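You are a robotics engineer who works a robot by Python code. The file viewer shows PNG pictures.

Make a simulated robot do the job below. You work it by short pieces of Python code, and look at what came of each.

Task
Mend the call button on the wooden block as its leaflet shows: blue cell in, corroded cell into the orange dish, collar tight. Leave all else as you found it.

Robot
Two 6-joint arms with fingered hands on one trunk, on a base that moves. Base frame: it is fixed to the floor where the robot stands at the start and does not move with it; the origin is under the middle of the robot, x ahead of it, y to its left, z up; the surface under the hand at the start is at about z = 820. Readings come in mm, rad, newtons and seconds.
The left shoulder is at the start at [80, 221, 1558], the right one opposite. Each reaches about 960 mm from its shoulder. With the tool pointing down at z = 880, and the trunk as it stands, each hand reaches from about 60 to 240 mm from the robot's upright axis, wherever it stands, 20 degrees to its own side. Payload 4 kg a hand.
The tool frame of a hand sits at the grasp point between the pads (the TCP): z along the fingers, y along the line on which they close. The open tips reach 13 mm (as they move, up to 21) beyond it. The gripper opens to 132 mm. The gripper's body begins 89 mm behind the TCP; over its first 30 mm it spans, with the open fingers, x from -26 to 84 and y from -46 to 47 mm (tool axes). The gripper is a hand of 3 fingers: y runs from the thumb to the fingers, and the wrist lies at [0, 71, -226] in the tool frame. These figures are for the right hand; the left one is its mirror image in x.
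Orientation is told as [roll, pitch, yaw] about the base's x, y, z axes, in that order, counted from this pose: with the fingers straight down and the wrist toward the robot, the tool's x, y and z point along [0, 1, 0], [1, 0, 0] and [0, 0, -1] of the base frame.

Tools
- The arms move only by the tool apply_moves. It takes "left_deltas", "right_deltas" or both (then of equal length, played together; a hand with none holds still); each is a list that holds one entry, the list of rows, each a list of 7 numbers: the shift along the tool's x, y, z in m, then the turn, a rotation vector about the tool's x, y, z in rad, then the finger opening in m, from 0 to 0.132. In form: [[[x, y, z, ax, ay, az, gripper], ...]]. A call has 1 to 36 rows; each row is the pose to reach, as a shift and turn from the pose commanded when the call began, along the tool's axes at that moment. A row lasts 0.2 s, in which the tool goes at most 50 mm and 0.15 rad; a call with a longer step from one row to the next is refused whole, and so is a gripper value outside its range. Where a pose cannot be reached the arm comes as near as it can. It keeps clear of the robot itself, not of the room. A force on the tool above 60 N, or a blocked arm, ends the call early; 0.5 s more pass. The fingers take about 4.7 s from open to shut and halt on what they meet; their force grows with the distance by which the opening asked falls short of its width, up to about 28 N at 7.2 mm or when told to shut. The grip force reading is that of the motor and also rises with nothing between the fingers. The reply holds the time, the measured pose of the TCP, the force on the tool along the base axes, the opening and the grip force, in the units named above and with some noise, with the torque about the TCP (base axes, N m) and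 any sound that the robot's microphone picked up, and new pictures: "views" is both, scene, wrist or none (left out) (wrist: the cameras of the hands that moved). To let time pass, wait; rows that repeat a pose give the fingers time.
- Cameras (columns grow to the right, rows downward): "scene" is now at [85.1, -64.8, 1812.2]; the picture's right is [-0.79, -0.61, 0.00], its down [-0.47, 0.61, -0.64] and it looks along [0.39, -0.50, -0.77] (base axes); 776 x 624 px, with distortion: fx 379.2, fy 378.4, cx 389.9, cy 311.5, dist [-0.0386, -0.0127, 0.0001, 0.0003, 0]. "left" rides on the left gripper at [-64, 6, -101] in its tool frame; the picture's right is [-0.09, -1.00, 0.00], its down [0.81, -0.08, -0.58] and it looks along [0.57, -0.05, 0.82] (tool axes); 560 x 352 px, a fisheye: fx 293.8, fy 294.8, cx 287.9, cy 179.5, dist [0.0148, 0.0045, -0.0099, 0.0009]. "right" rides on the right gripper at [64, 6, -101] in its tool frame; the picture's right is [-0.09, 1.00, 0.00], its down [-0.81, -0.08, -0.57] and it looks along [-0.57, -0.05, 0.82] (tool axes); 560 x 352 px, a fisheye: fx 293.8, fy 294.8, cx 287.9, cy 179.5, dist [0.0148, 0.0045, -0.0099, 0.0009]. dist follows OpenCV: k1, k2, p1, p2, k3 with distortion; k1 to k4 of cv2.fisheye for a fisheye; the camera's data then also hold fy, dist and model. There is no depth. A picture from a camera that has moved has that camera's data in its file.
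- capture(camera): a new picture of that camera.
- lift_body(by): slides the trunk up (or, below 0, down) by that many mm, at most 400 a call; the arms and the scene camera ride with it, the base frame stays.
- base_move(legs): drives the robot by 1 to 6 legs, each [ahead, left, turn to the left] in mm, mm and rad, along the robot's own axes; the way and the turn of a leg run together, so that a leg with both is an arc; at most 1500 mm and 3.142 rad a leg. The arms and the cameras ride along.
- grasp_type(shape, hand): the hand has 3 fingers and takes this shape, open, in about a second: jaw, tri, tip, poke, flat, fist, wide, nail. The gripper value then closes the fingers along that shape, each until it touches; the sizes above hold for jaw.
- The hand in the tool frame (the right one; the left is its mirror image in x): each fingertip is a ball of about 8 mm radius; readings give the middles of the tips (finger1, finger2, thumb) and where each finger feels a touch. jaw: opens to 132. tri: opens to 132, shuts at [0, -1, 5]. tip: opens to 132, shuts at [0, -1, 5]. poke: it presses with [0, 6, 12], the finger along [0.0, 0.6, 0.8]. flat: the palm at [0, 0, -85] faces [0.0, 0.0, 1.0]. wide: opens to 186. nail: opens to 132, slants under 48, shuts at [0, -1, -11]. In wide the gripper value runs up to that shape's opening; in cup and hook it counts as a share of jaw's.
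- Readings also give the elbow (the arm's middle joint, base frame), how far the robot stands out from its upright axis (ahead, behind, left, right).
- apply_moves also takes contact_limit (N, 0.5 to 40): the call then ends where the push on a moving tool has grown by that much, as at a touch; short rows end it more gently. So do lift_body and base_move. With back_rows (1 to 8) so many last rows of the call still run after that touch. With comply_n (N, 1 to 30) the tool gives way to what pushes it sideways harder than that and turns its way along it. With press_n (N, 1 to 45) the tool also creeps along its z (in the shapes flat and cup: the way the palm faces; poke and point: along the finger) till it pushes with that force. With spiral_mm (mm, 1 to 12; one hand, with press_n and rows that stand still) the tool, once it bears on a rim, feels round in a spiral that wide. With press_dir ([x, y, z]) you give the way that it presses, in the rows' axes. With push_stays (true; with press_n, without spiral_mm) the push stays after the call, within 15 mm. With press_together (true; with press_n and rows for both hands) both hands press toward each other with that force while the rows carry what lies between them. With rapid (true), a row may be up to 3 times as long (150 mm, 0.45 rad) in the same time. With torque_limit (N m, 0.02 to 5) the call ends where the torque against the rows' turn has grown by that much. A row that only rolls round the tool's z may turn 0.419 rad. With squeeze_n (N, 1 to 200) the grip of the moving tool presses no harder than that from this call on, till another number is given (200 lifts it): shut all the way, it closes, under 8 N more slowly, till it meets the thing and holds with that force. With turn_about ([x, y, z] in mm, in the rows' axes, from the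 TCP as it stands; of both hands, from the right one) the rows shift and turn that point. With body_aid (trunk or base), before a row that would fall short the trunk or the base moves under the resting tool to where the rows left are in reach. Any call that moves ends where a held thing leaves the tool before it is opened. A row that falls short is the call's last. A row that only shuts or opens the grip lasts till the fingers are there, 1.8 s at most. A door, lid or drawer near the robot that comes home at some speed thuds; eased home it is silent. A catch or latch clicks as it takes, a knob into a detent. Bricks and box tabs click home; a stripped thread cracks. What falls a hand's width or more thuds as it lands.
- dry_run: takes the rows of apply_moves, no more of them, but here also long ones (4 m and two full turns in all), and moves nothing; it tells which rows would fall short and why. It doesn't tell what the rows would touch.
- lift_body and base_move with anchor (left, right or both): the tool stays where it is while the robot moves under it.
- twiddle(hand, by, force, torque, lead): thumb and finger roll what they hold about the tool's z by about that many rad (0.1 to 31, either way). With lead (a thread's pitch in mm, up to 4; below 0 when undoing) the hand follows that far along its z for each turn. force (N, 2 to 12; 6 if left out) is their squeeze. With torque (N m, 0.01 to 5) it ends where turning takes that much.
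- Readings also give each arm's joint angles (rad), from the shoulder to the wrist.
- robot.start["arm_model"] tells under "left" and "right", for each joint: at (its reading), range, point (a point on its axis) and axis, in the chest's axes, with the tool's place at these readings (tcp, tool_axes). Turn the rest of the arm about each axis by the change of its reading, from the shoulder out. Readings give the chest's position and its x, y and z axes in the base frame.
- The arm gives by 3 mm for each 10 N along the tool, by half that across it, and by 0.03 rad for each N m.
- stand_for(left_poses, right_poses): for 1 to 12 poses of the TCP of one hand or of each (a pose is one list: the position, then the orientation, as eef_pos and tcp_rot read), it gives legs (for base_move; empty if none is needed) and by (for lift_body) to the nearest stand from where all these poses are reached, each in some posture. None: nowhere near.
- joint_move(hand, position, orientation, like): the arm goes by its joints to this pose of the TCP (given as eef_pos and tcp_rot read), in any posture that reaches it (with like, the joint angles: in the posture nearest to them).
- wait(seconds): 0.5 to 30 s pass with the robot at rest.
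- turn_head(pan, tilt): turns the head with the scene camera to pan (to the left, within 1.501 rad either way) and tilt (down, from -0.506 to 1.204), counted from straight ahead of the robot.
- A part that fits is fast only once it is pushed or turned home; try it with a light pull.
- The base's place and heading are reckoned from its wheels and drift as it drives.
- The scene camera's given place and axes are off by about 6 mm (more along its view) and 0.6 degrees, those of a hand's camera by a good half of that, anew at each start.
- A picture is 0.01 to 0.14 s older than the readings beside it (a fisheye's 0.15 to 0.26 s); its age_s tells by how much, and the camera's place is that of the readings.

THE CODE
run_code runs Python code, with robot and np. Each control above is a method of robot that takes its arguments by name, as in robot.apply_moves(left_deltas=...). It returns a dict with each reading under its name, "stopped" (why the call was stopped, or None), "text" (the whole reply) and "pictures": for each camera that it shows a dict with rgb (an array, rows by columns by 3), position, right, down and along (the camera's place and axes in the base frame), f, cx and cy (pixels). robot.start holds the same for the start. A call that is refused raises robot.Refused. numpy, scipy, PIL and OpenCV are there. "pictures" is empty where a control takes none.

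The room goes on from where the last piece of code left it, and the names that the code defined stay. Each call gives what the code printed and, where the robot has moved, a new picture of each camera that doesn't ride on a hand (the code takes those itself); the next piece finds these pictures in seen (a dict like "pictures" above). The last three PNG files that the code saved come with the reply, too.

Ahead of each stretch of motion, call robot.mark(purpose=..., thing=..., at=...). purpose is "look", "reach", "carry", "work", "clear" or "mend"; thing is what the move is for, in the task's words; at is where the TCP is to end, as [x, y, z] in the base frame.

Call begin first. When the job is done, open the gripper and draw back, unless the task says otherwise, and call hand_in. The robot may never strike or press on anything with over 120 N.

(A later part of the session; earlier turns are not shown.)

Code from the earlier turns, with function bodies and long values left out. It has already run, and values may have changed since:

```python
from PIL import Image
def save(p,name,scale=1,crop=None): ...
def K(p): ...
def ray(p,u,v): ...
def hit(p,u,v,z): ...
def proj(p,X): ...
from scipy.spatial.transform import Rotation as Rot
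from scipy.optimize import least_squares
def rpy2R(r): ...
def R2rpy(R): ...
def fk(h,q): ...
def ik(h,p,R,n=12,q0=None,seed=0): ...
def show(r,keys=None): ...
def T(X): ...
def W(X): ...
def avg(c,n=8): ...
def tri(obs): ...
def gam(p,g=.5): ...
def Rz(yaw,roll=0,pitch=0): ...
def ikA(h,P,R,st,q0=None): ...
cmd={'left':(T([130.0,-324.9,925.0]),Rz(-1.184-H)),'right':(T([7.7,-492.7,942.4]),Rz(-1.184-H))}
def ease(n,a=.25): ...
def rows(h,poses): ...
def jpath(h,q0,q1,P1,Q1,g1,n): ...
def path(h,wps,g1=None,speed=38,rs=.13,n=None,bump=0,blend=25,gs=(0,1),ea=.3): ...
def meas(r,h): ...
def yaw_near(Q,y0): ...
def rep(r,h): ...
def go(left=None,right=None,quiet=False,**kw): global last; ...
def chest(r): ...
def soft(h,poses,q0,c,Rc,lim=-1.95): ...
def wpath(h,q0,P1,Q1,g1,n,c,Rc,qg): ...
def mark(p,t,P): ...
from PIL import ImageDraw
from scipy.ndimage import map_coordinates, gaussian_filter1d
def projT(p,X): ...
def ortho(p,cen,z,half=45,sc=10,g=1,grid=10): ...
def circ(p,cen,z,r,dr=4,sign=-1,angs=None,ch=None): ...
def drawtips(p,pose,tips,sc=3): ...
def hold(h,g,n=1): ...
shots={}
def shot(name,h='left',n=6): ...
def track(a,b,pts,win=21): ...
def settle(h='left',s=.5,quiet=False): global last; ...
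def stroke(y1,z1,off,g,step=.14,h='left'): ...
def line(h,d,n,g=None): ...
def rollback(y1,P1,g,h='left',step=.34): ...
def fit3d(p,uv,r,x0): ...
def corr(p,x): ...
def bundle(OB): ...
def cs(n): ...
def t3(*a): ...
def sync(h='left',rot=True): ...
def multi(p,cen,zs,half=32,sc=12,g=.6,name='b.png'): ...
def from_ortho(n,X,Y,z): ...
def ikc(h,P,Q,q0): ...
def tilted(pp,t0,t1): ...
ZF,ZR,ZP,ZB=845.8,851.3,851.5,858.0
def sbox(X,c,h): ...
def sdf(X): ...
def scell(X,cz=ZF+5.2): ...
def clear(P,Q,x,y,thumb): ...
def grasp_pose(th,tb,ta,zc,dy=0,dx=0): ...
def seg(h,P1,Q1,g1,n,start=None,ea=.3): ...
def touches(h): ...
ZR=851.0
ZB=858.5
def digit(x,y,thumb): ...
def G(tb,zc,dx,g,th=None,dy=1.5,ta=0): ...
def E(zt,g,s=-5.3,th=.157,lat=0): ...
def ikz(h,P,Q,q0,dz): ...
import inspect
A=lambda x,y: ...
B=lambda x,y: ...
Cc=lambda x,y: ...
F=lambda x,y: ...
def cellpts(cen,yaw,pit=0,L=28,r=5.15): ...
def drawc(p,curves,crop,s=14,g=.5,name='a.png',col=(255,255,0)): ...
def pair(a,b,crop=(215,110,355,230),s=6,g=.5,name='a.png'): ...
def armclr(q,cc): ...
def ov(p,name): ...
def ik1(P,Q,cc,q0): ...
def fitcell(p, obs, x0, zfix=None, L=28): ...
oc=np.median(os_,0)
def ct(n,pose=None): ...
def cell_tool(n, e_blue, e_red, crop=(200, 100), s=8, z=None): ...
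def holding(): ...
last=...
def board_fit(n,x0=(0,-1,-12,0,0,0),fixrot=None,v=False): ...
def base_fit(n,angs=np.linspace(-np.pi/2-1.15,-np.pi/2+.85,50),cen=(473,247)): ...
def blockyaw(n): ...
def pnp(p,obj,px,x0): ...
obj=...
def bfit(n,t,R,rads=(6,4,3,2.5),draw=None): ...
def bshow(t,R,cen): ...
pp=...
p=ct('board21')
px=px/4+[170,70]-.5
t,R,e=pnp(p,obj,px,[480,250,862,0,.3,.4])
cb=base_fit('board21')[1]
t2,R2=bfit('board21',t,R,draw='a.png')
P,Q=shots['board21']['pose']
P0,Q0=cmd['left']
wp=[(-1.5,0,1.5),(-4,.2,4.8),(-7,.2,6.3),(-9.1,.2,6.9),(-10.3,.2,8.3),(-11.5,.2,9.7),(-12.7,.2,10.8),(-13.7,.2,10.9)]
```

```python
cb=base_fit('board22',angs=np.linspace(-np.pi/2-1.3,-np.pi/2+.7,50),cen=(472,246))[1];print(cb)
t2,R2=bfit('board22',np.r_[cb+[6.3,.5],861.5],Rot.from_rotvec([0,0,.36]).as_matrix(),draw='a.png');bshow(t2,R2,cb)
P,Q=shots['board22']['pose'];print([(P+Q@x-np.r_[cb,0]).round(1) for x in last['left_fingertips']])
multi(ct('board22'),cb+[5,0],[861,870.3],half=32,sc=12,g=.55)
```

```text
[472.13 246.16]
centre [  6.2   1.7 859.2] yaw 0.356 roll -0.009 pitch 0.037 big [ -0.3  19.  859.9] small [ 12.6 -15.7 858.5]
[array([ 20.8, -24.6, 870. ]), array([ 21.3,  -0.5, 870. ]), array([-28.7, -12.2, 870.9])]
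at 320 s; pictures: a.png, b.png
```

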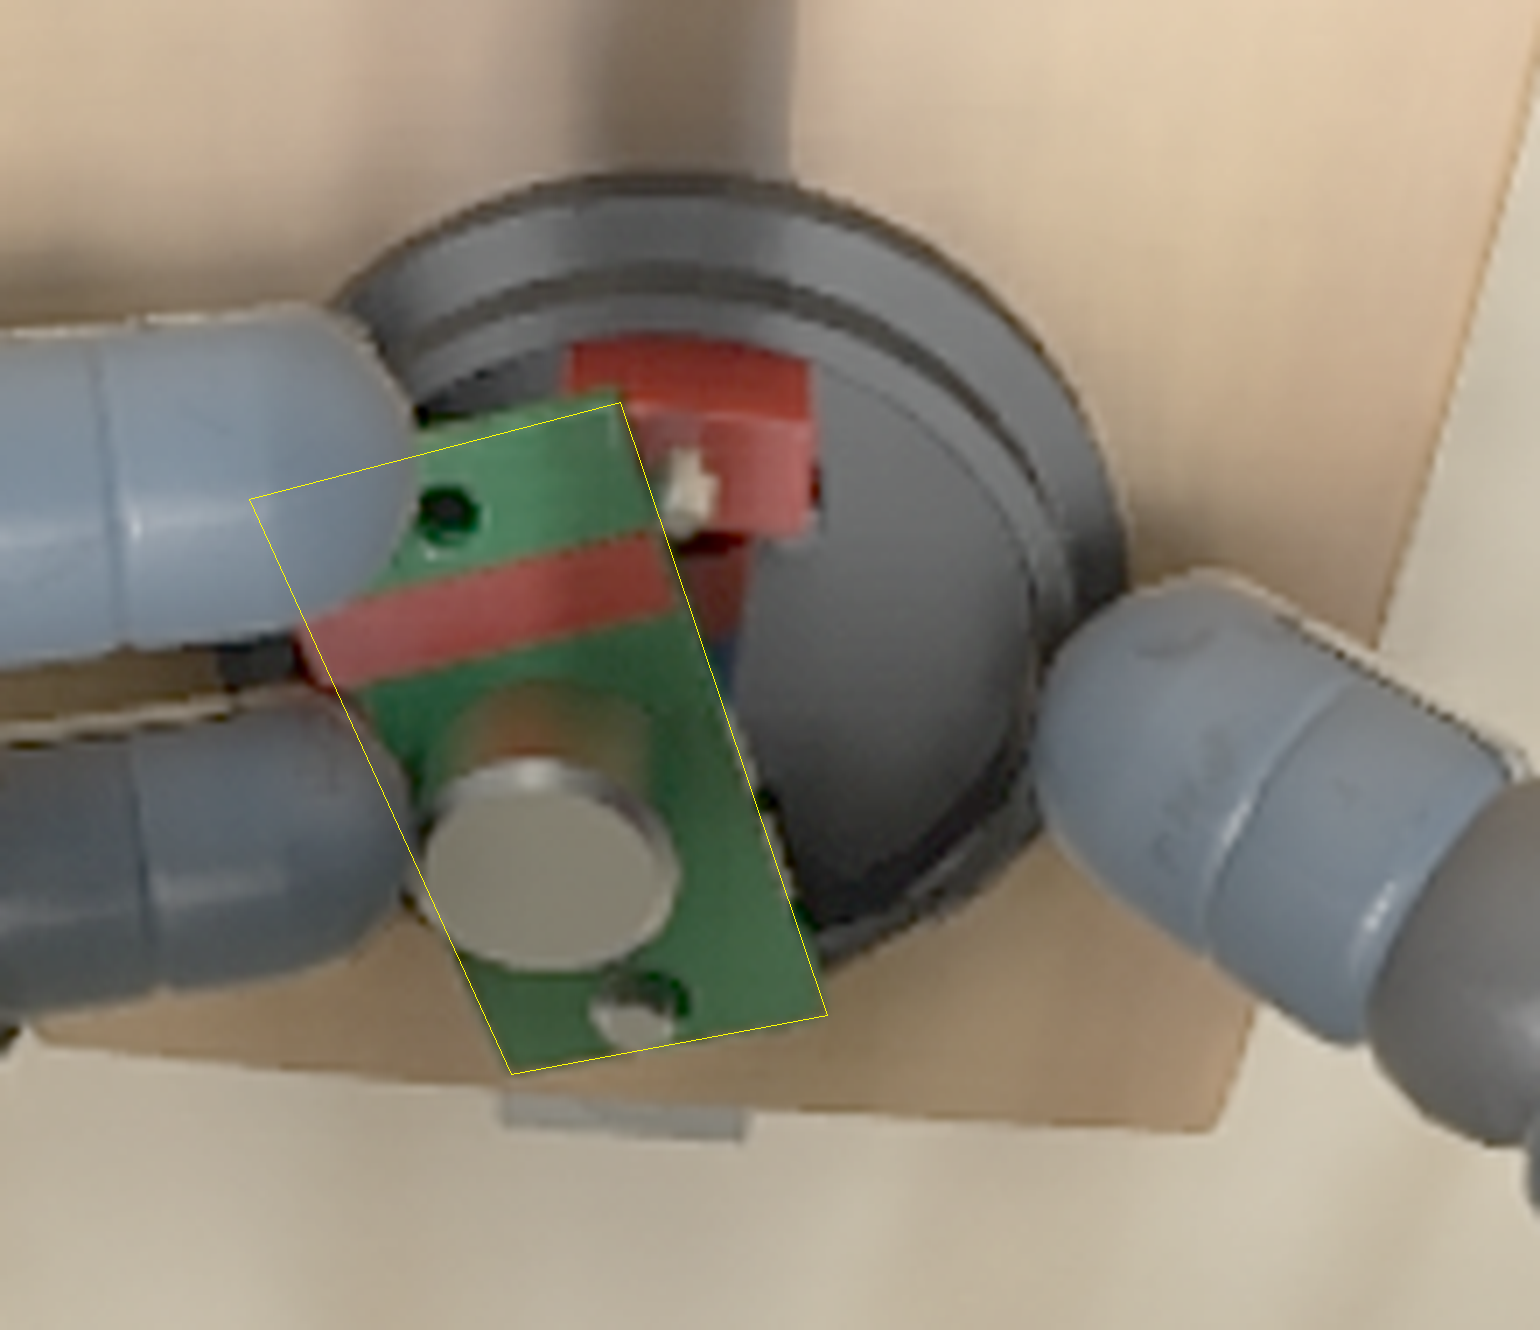

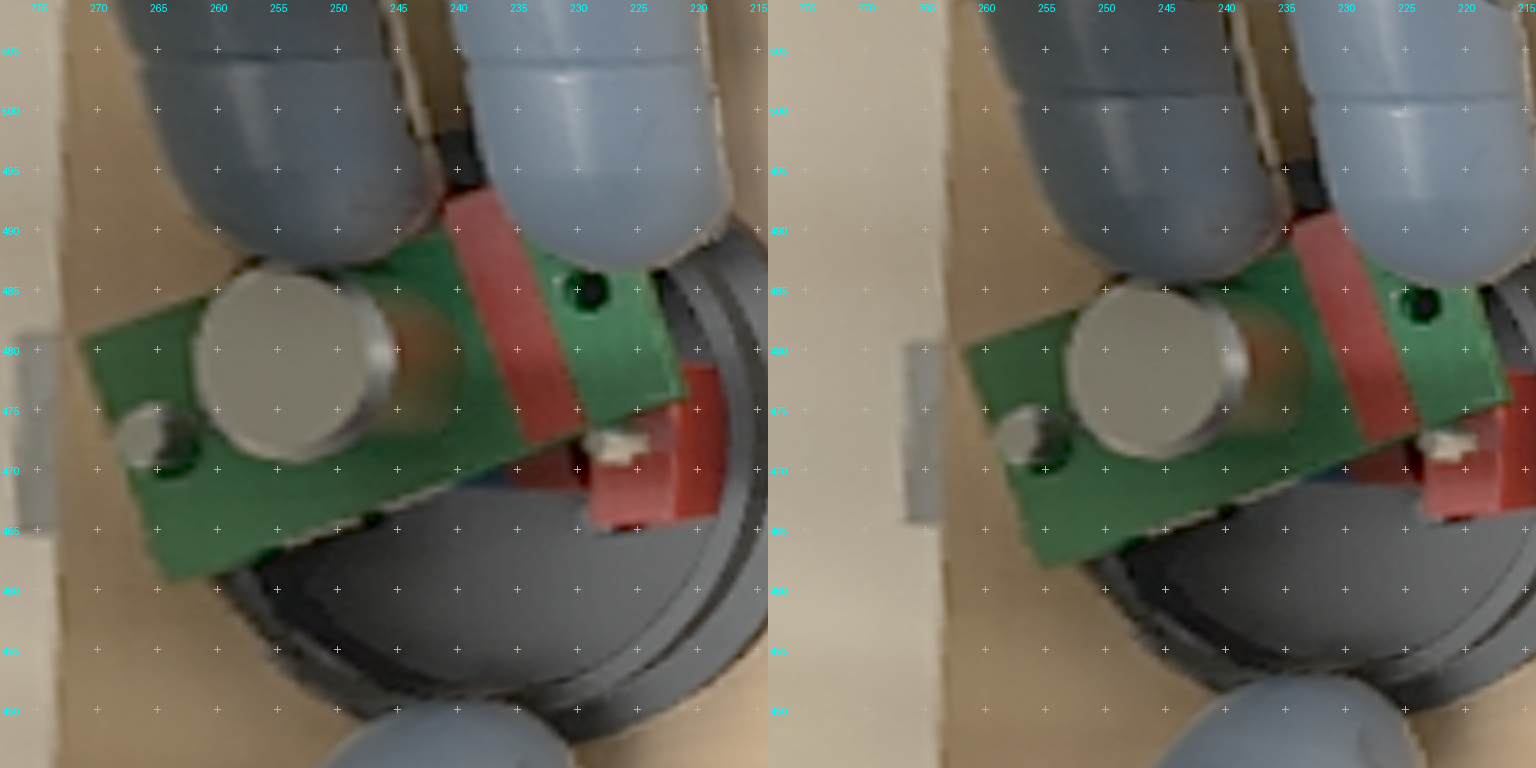

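```python
CB=np.array([472.3,246.8])
def handfit(n,d0=(0,0,0),draw=None,HW=50.15,RB=30.0,v=False):
    P,Q=shots[n]['pose'];im=shots[n]['rgb'].astype(float);S=(im[...,0]-im[...,2])/(im.sum(2)+10);Lm=np.log(im.mean(2)+10)
    Rb=Rot.from_rotvec([0,0,-.009]).as_matrix();E=[]
    for s in np.linspace(-45,45,46):E+=[((HW,s,840),(1,0,0),0),((-HW,s,840),(-1,0,0),1),((s,HW,840),(0,1,0),2),((s,-HW,840),(0,-1,0),3)]
    for a in np.linspace(0,2*np.pi,120,endpoint=False):E+=[((RB*np.cos(a),RB*np.sin(a),840),(np.cos(a),np.sin(a),0),4)]
    X=np.array([e[0] for e in E])@Rb.T+np.r_[CB,0];Nn=np.array([e[1] for e in E])@Rb.T;K=np.array([e[2] for e in E]);o=P+Q@oc
    face=((o-X)*Nn).sum(1)>0;X[(K==4)&~face,2]=845.8;keep=(K==4)|~face;X,Nn,K=X[keep],Nn[keep],K[keep];d=np.array(d0,float)
    for rad in(7,4,2.5):
        p=ct(n,(P+d,Q));uv=projT(p,X);tg=projT(p,X+np.cross(Nn,[0,0,1]))-uv;nn=np.c_[tg[:,1],-tg[:,0]];nn*=np.sign((nn*(projT(p,X+Nn)-uv)).sum(1))[:,None];nn/=np.linalg.norm(nn,axis=1)[:,None]
        ss=np.arange(-rad-4,rad+4.01,.1);pts=[];ok=[]
        for k,u,dd in zip(K,uv,nn):
            q=u+ss[:,None]*dd;pr=map_coordinates(S,[q[:,1],q[:,0]],order=1);pl=map_coordinates(Lm,[q[:,1],q[:,0]],order=1)
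            gr=gaussian_filter1d(pl,6,order=1,mode='nearest');gr[:40]=gr[-40:]=-9;j=np.argmax(gr);pts.append(q[j])
            ins=(q>1).all() and (q<[558,350]).all()
            ok.append(ins and ((pr[j+35]>.12 and pr[j-35]<.06) if k==4 else (pr[j-35]>.14 and .03<pr[j+35]<pr[j-35]-.04)))
        pts=np.array(pts);ok=np.array(ok)
        s=least_squares(lambda x:((projT(ct(n,(P+x,Q)),X[ok])-pts[ok])*nn[ok]).sum(1),d,loss='cauchy',f_scale=.5);d=s.x
    if v:print(n,'d',d.round(2),[(k,int((K[ok]==k).sum()),round(float(np.median(s.fun[K[ok]==k])),2)) for k in range(5) if (K[ok]==k).any()])
    if draw:
        I=Image.fromarray(gam(shots[n],.6)['rgb']).resize((1680,1056),Image.LANCZOS);dr=ImageDraw.Draw(I)
        for u in (pts[ok]+.5)*3:dr.ellipse([*(u-2),*(u+2)],fill=(255,0,0))
        I.save(draw)
    shots[n]['true']=(P+d,Q);return P+d
def cf(n): return ct(n,shots[n]['true'])
for n in['board7','board8','board9','board17','board19','board20','board21','board22','blue24','blue28']:print(handfit(n,v=True,draw='a.png' if n=='board22' else None).round(2))
ims=[ortho(cf(n),CB,861,28,14,.55,5) for n in('board8','board22')];o=Image.new('RGB',(1568,784));o.paste(ims[0],(0,0));o.paste(ims[1],(784,0));o.save('b.png')
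```

```text
board7 d [-2.2   0.49 -0.48] [(0, 19, -0.3), (1, 31, -0.11), (2, 44, 0.3), (4, 60, 0.05)]
[473.02 247.59 848.52]
board8 d [-1.49 -0.15 -0.79] [(0, 19, -0.19), (1, 30, -0.09), (2, 41, 0.42), (4, 60, -0.16)]
[472.93 247.37 847.91]
board9 d [-1.48 -0.59 -0.01] [(0, 22, -0.09), (1, 33, 0.07), (2, 12, 0.64), (4, 62, -0.29)]
[471.86 246.4  861.99]
board17 d [ 0.2   0.02 -0.12] [(0, 21, -0.14), (1, 31, 0.02), (2, 23, 0.55), (4, 61, -0.11)]
[472.88 244.58 855.98]
board19 d [-0.76 -0.27  0.22] [(0, 19, -0.28), (1, 30, -0.05), (2, 32, 0.5), (4, 56, 0.11)]
[472.22 244.5  848.32]
board20 d [-0.48  1.    0.42] [(0, 14, -0.39), (1, 30, -0.1), (2, 37, 0.29), (4, 43, 0.01)]
[472.77 236.91 849.12]
board21 d [0.74 0.42 0.56] [(0, 21, -0.32), (1, 30, -0.1), (2, 33, 0.45), (4, 59, -0.44)]
[483.4  235.3  848.66]
board22 d [0.06 0.41 0.92] [(0, 18, -0.73), (1, 29, -0.09), (2, 45, 0.32), (4, 52, -0.08)]
[469.09 234.15 859.82]
blue24 d [-0.31 -0.63  0.85] [(1, 12, 0.8), (2, 26, -0.89), (3, 26, 0.3), (4, 65, -0.41)]
[466.77 245.56 877.95]
blue28 d [-0.67 -0.87  0.54] [(1, 25, 0.16), (2, 21, -0.06), (3, 22, 0.32), (4, 56, -0.61)]
[465.58 246.74 860.34]
at 320 s; pictures: a.png, b.png
```

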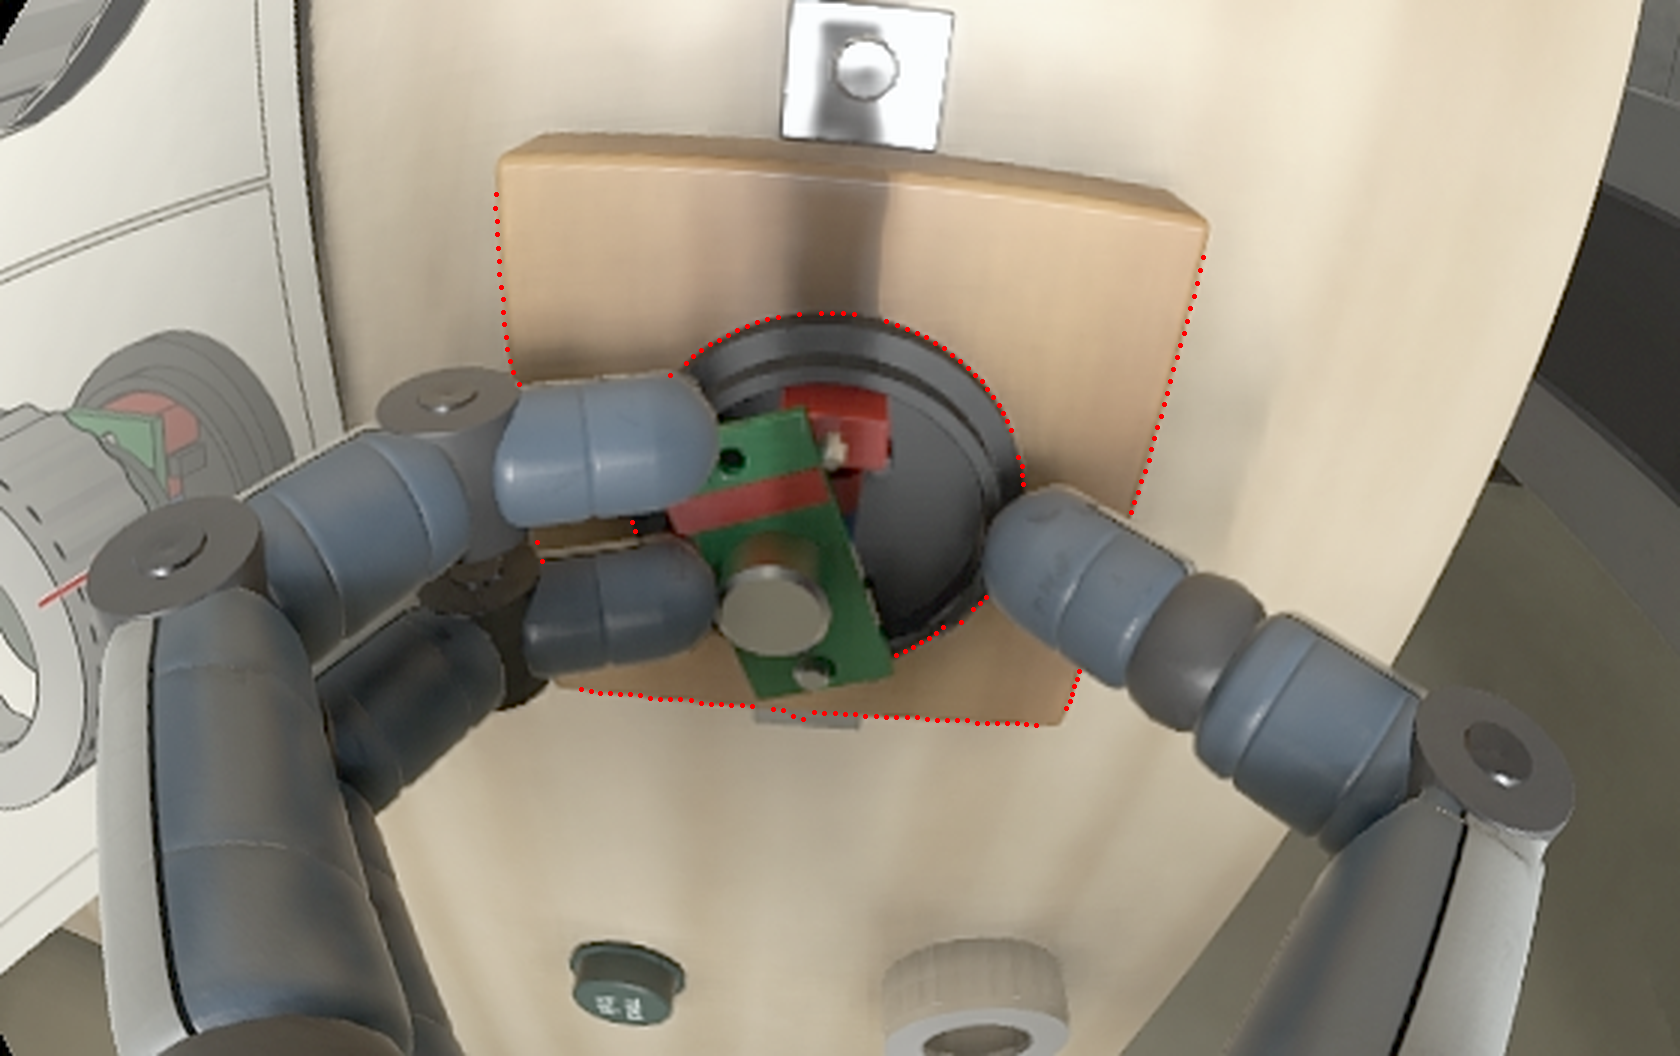

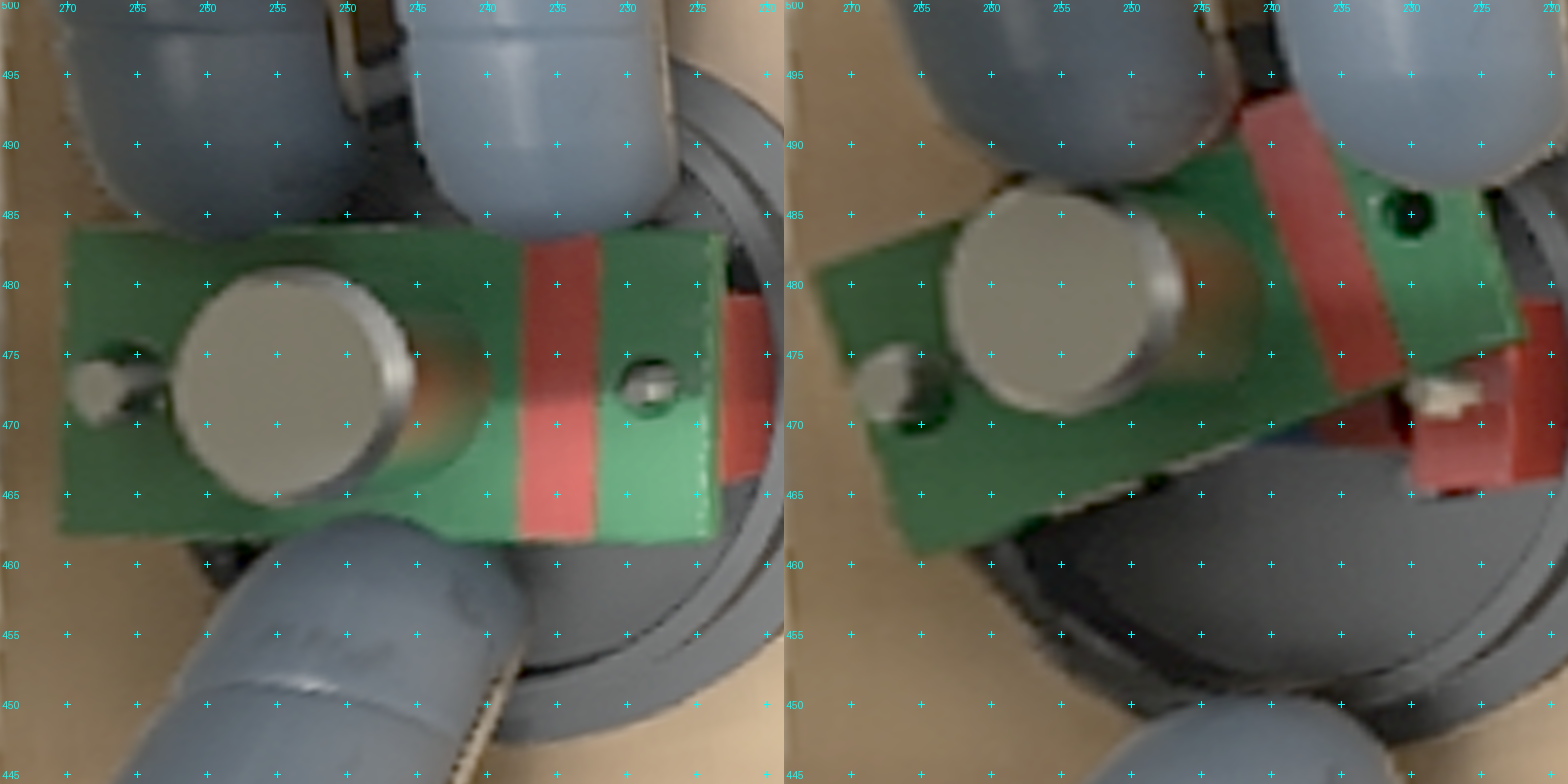

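```python
def true_move(n,tg): return cmd['left'][0]+np.array(tg)-shots[n]['true'][0]
K=np.array([478.65,247.7]);tg=np.array([476.4,246.9,858.4]);Pt=shots['board22']['true'][0]
P0,Q0=cmd['left'];pp=seg('left',true_move('board22',tg),Rz(.35),18,7)
pp=[(P+[1.5*np.sin(np.pi*(i+1)/7),0,0],Q,g) for i,(P,Q,g) in enumerate(pp)]
for P,Q,g in pp:print([round(float(np.linalg.norm((P-P0+Pt+Q@t)[:2]-K)),1) for t in([-12,g/2+8,0],[12,g/2+8,0],[0,-g/2-9,0])])
mark('mend','green board',tg)
r=go(left=pp,contact_limit=2.5)
settle('left');shot('board23');print(handfit('board23',v=True))
save(gam(shots['board23'],.55),'a.png',6,crop=(170,70,410,270));multi(cf('board23'),CB+[4,0],[861,870.3],half=30,sc=13,g=.55)
```

```text
[28.8, 14.9, 35.6]
[26.9, 15.0, 32.8]
[24.6, 15.5, 29.4]
[22.7, 16.5, 26.2]
[21.0, 17.7, 23.1]
[19.7, 18.7, 20.8]
[18.9, 18.9, 20.4]
left t 322.4 P [477.  247.9 858.9] rpy [0.003 0.    0.347] F [ 0.1  0.5 -0.2] M [-0.02  0.01 -0.02] gap 19.1 gf 0.1 stop None
    left joints allow a turn about the tool's z of : [4.014, -1.92]
rest left [477.  247.9 859. ] [0.003 0.    0.347] Fm [-0.4 -0.3 -0.1] M [-0.02  0.01  0.01] gap 17.9 gf 0.1 [[-11.8, 17.7, -9.4], [11.8, 16.6, -10.0], [-0.2, -17.6, -12.0]] []
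board23 d [-0.31 -0.19  0.07] [(0, 28, -0.15), (1, 30, 0.1), (2, 24, 0.3), (4, 66, -0.1)]
[476.735 247.669 859.075]
at 323 s; pictures: scene, a.png, b.png
```

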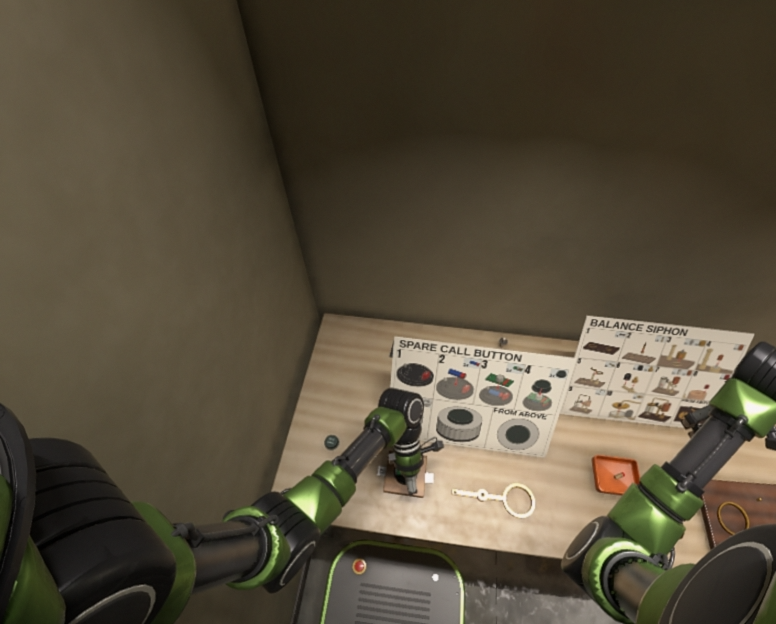

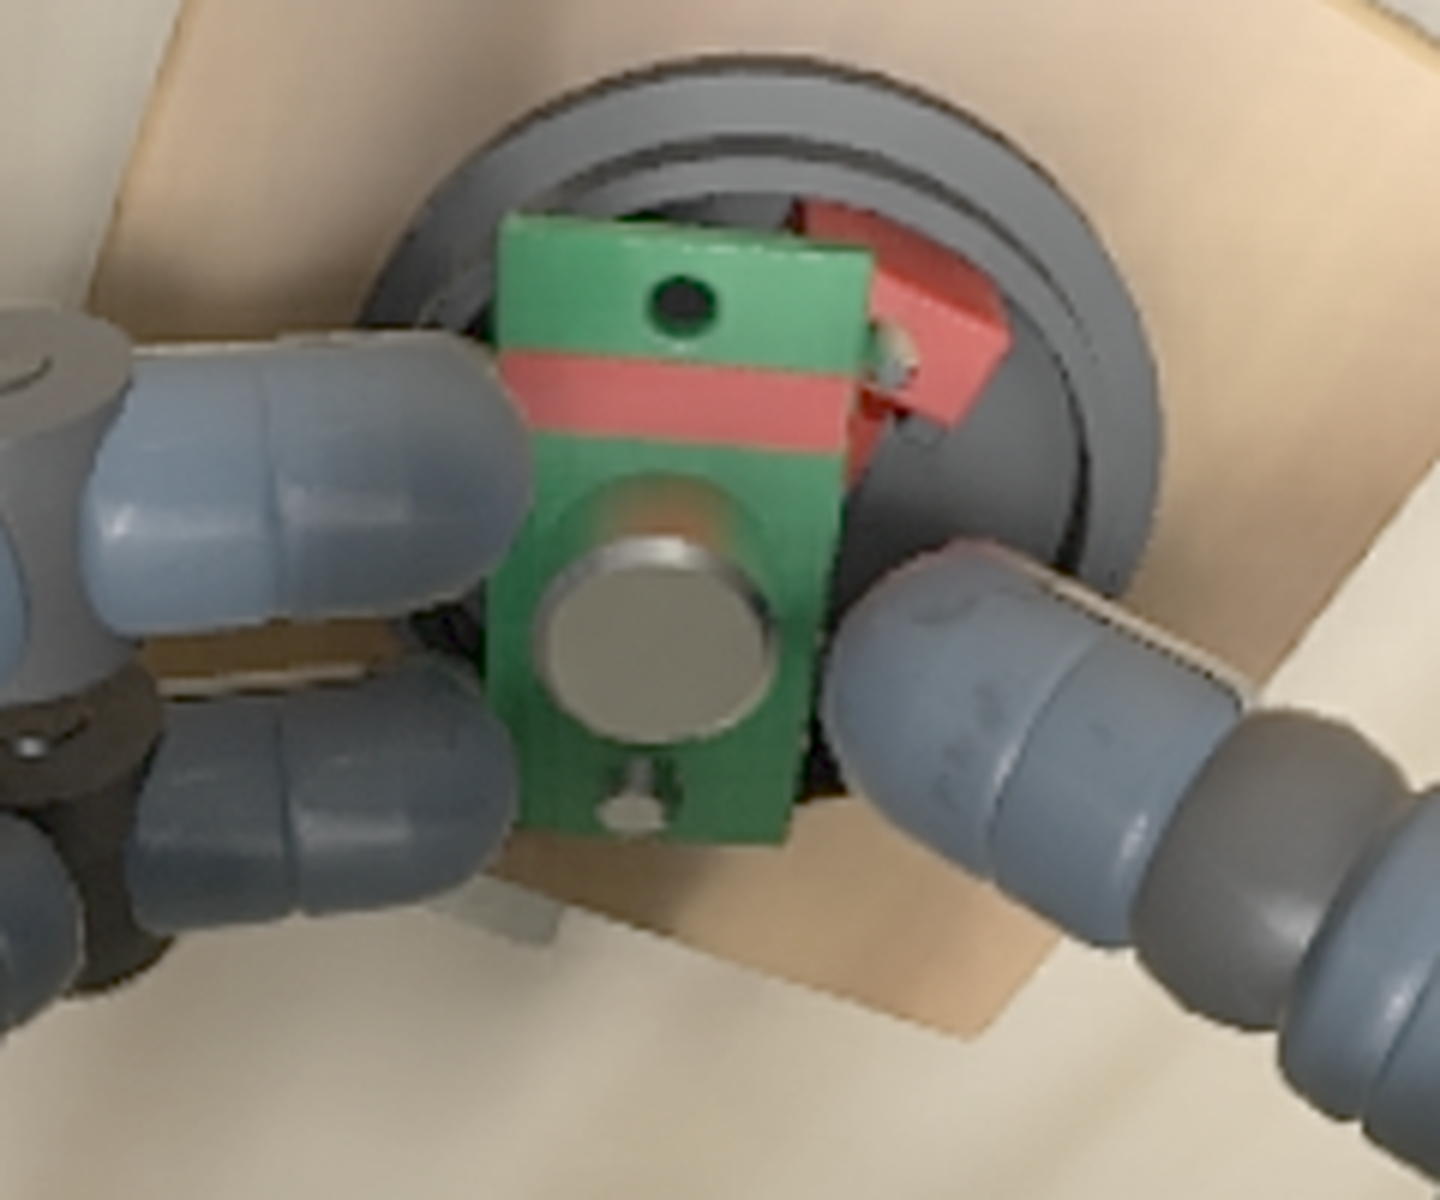

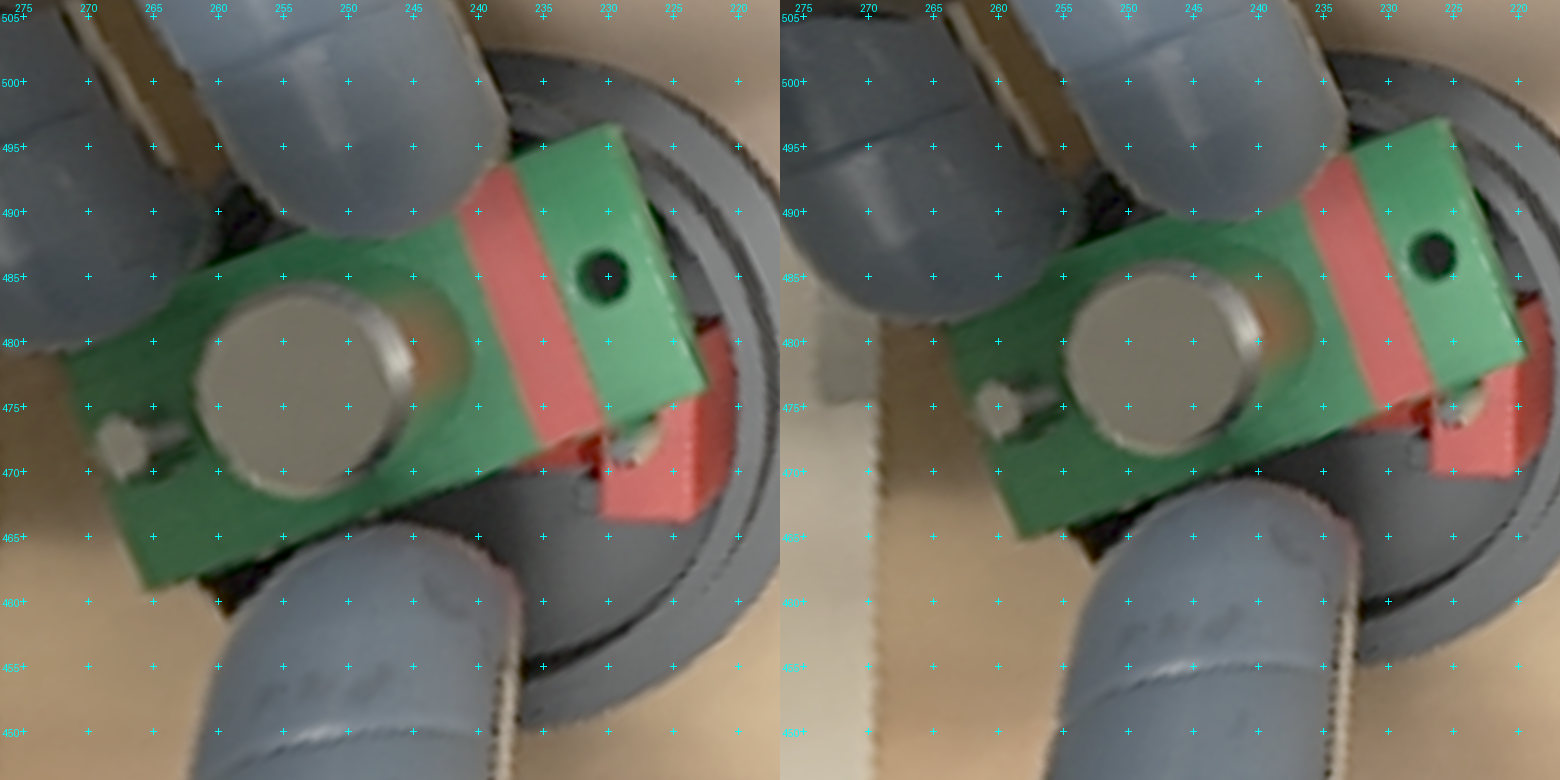

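```python
P0,Q0=cmd['left'];Q1=Q0@Rot.from_rotvec([-.06,0,0]).as_matrix();P1=P0+[.2,-.5,-1.2]
r=go(left=[(P1,Q1,18)]*2+[(P1,Q1,0)]*2,squeeze_n=6)
settle('left');shot('board24');print(handfit('board24',v=True))
pair('board23','board24',crop=(170,70,410,270),s=4,g=.55);multi(cf('board24'),CB+[4,0],[861,870.3],half=30,sc=13,g=.55)
```

```text
left t 325.1 P [477.4 247.5 857.1] rpy [ 0.01  -0.053  0.347] F [-0.2 -0.1  0.9] M [-0.02  0.03  0.01] gap 5.9 gf 5.1 stop None
    left_mean force : [-0.03, -0.06, 0.21]
    left_touch : [[-6.4, 6.9, -9.1], [5.6, 7.0, -7.2], [0.3, -5.0, -9.7]]
    right_mean force : [-0.01, 0.18, -0.05]
    left joints allow a turn about the tool's z of : [4.014, -1.92]
rest left [477.5 247.4 857.2] [ 0.01  -0.053  0.347] Fm [0.4 0.  0.3] M [-0.01 -0.01 -0.03] gap 5.8 gf 5.0 [[-11.5, 10.1, -11.0], [11.9, 10.9, -10.9], [0.1, -11.1, -12.2]] [('left_touch', [[-5.9, 6.9, -8.6], [5.8, 6.8, -6.3], [-0.1, -4.1, -9.4]])]
board24 d [-0.44 -0.56  0.84] [(0, 27, -0.2), (1, 30, 0.1), (2, 20, 0.3), (4, 64, -0.1)]
[477.083 246.893 858.041]
at 326 s; pictures: scene, a.png, b.png
```

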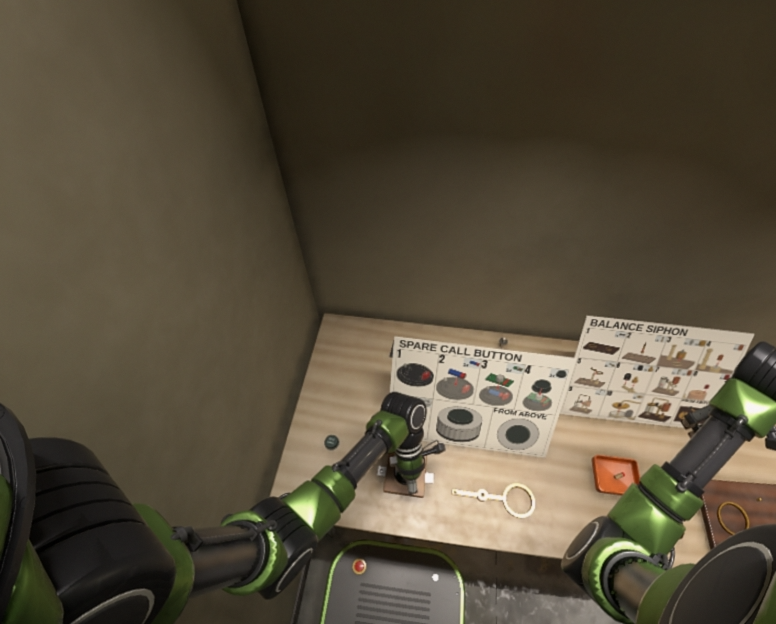

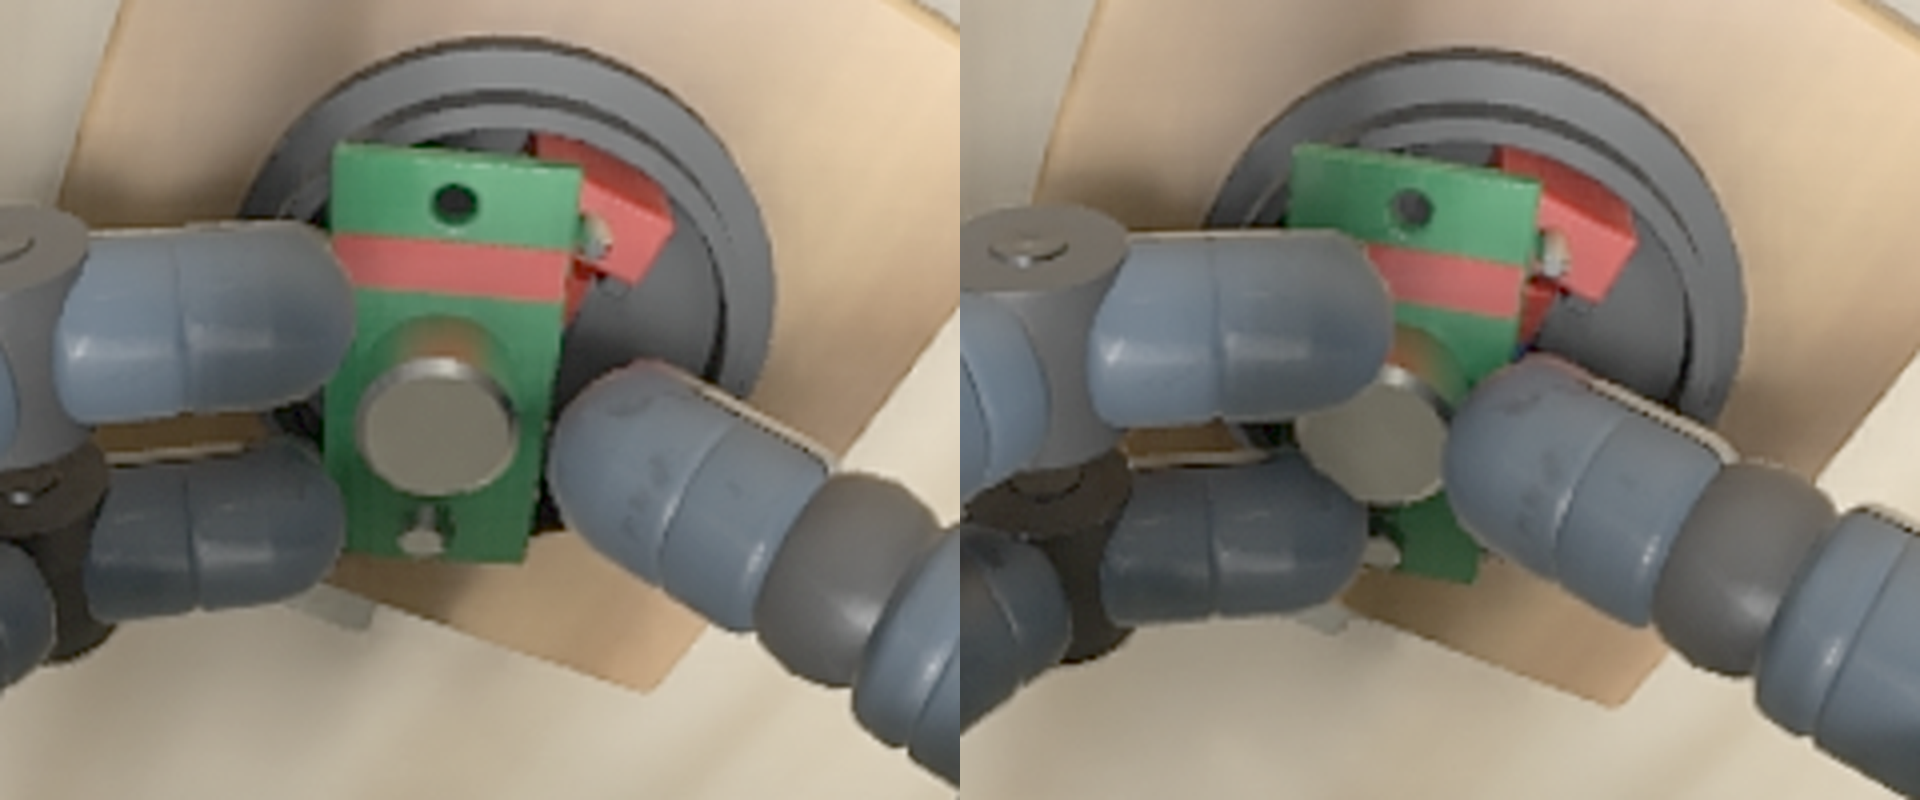

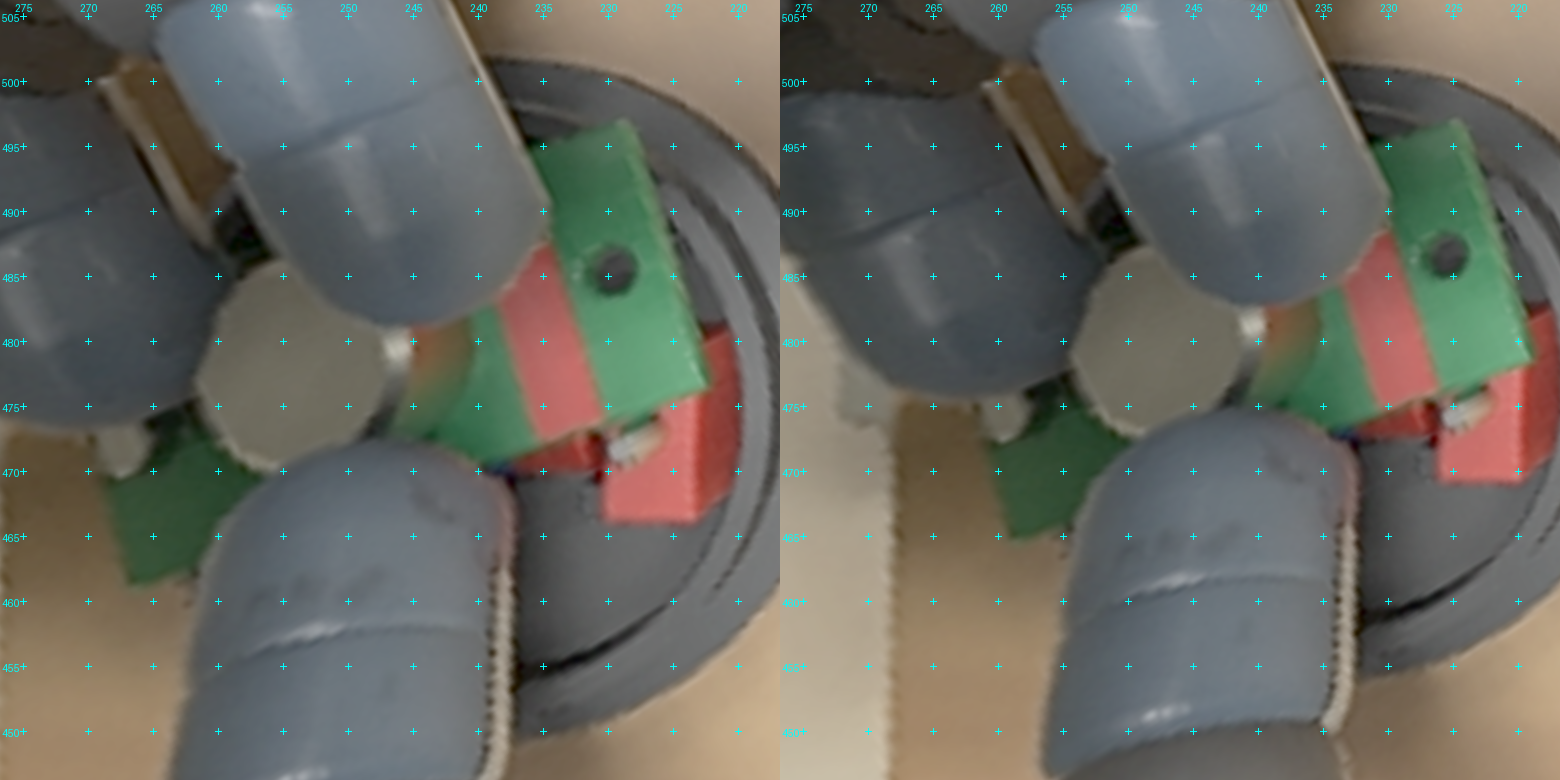

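```python
ob=np.array([(11,-22.5,0),(-11,-22.5,0),(-11,22.5,0),(0,-18.5,0),(-11,-14.8,0),(-11,-9.2,0),(0,0,9.5)])
f4=lambda a:np.array(a)/4+[170,70]-.5
for n,px in(('board23',[(336,150),(582,175),(526,563),(455,203),(573,253),(563,303),(437,432)]),('board24',[(334,153),(580,190),(515,584),(452,208),(566,267),(557,318),(416,441)])):
    t,R,e=pnp(cf(n),ob,f4(px),[478,247,861,0,0,.35]);bshow(t,R,CB);print(e)
def about(Pw,rv,d,n,name,g=0):
    # rotate the tool about the true-frame point Pw and shift by d
    P0,Q0=cmd['left'];Pc=np.array(Pw)+P0-shots[name]['true'][0];out=[]
    for s in ease(n,.3):
        Rr=Rot.from_rotvec(np.array(rv)*s).as_matrix();out.append((Pc+Rr@(P0-Pc)+np.array(d)*s,Rr@Q0,g))
    return out
Rt=Rot.from_rotvec([0,0,.355]).as_matrix()@Rot.from_rotvec([-.11,0,0]).as_matrix()
rv=Rot.from_matrix(Rt@R.T).as_rotvec();big=t+R@[0,18.5,0];print(rv,big-np.r_[CB,0])
pp=about(big,rv,[0,0,2.2],5,'board24');print((pp[-1][0]-cmd['left'][0]).round(1),R2rpy(pp[-1][1]).round(3))
d=robot.dry_run(left_deltas=rows('left',pp))['text'];print(d)
if d.startswith('every') and np.linalg.norm(rv)<.25:
    r=go(left=pp,contact_limit=2.5)
    settle('left');shot('board25');print(handfit('board25',v=True))
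    pair('board24','board25',crop=(170,70,410,270),s=4,g=.55)
```

```text
centre [  6.1   1.4 859.9] yaw 0.35 roll -0.022 pitch 0.021 big [ -0.3  18.8 860.3] small [ 12.4 -16.  859.5]
[ 0.1  0.4  0.2 -0.3 -0.1 -0.1  0.2 -0.  -0.3 -0.4  0.3  0.5 -0.3 -0. ]
centre [  6.9   1.1 860.3] yaw 0.333 roll -0.074 pitch 0.048 big [  0.9  18.6 861.2] small [ 12.9 -16.4 859.5]
[-0.  -0.1 -0.1 -0.6 -0.1 -0.2 -0.2  0.6  0.2 -0.1  0.3  0.8  0.1 -0.3]
[-0.123 -0.123  0.024] [  0.866  18.562 861.223]
[ 0.7 -0.1  5. ] [-0.16 -0.13  0.39]
every row is in reach
left fingertips at the last pose, as now bent (base frame): [[409.0, -363.0, 876.0], [426.0, -346.0, 872.0], [402.0, -339.0, 872.0]]
left t 327.1 P [477.1 247.2 862.7] rpy [-0.156 -0.128  0.39 ] F [0.5 1.2 0. ] M [ 0.01  0.02 -0.03] gap 5.8 gf 4.3 stop None
    left_touch : [[-6.2, 6.1, -8.1], [6.9, 5.8, -5.8], [-0.4, -4.7, -8.3]]
    left joints allow a turn about the tool's z of : [4.014, -1.745]
rest left [477.1 247.2 863.1] [-0.155 -0.13   0.393] Fm [ 0.1  1.2 -0.5] M [ 0.02 -0.03 -0.02] gap 6.3 gf 5.4 [[-11.8, 10.1, -10.4], [11.9, 10.9, -10.9], [-0.2, -12.1, -11.6]] [('left_touch', [[-5.6, 5.7, -8.4], [6.8, 4.8, -5.8], [-1.1, -4.7, -10.0]])]
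board25 d [-0.24 -0.22 -0.79] [(0, 26, 0.01), (1, 31, 0.1), (2, 22, 0.12), (3, 31, -0.02), (4, 45, -0.31)]
[476.857 246.969 862.306]
at 328 s; pictures: scene, a.png
```

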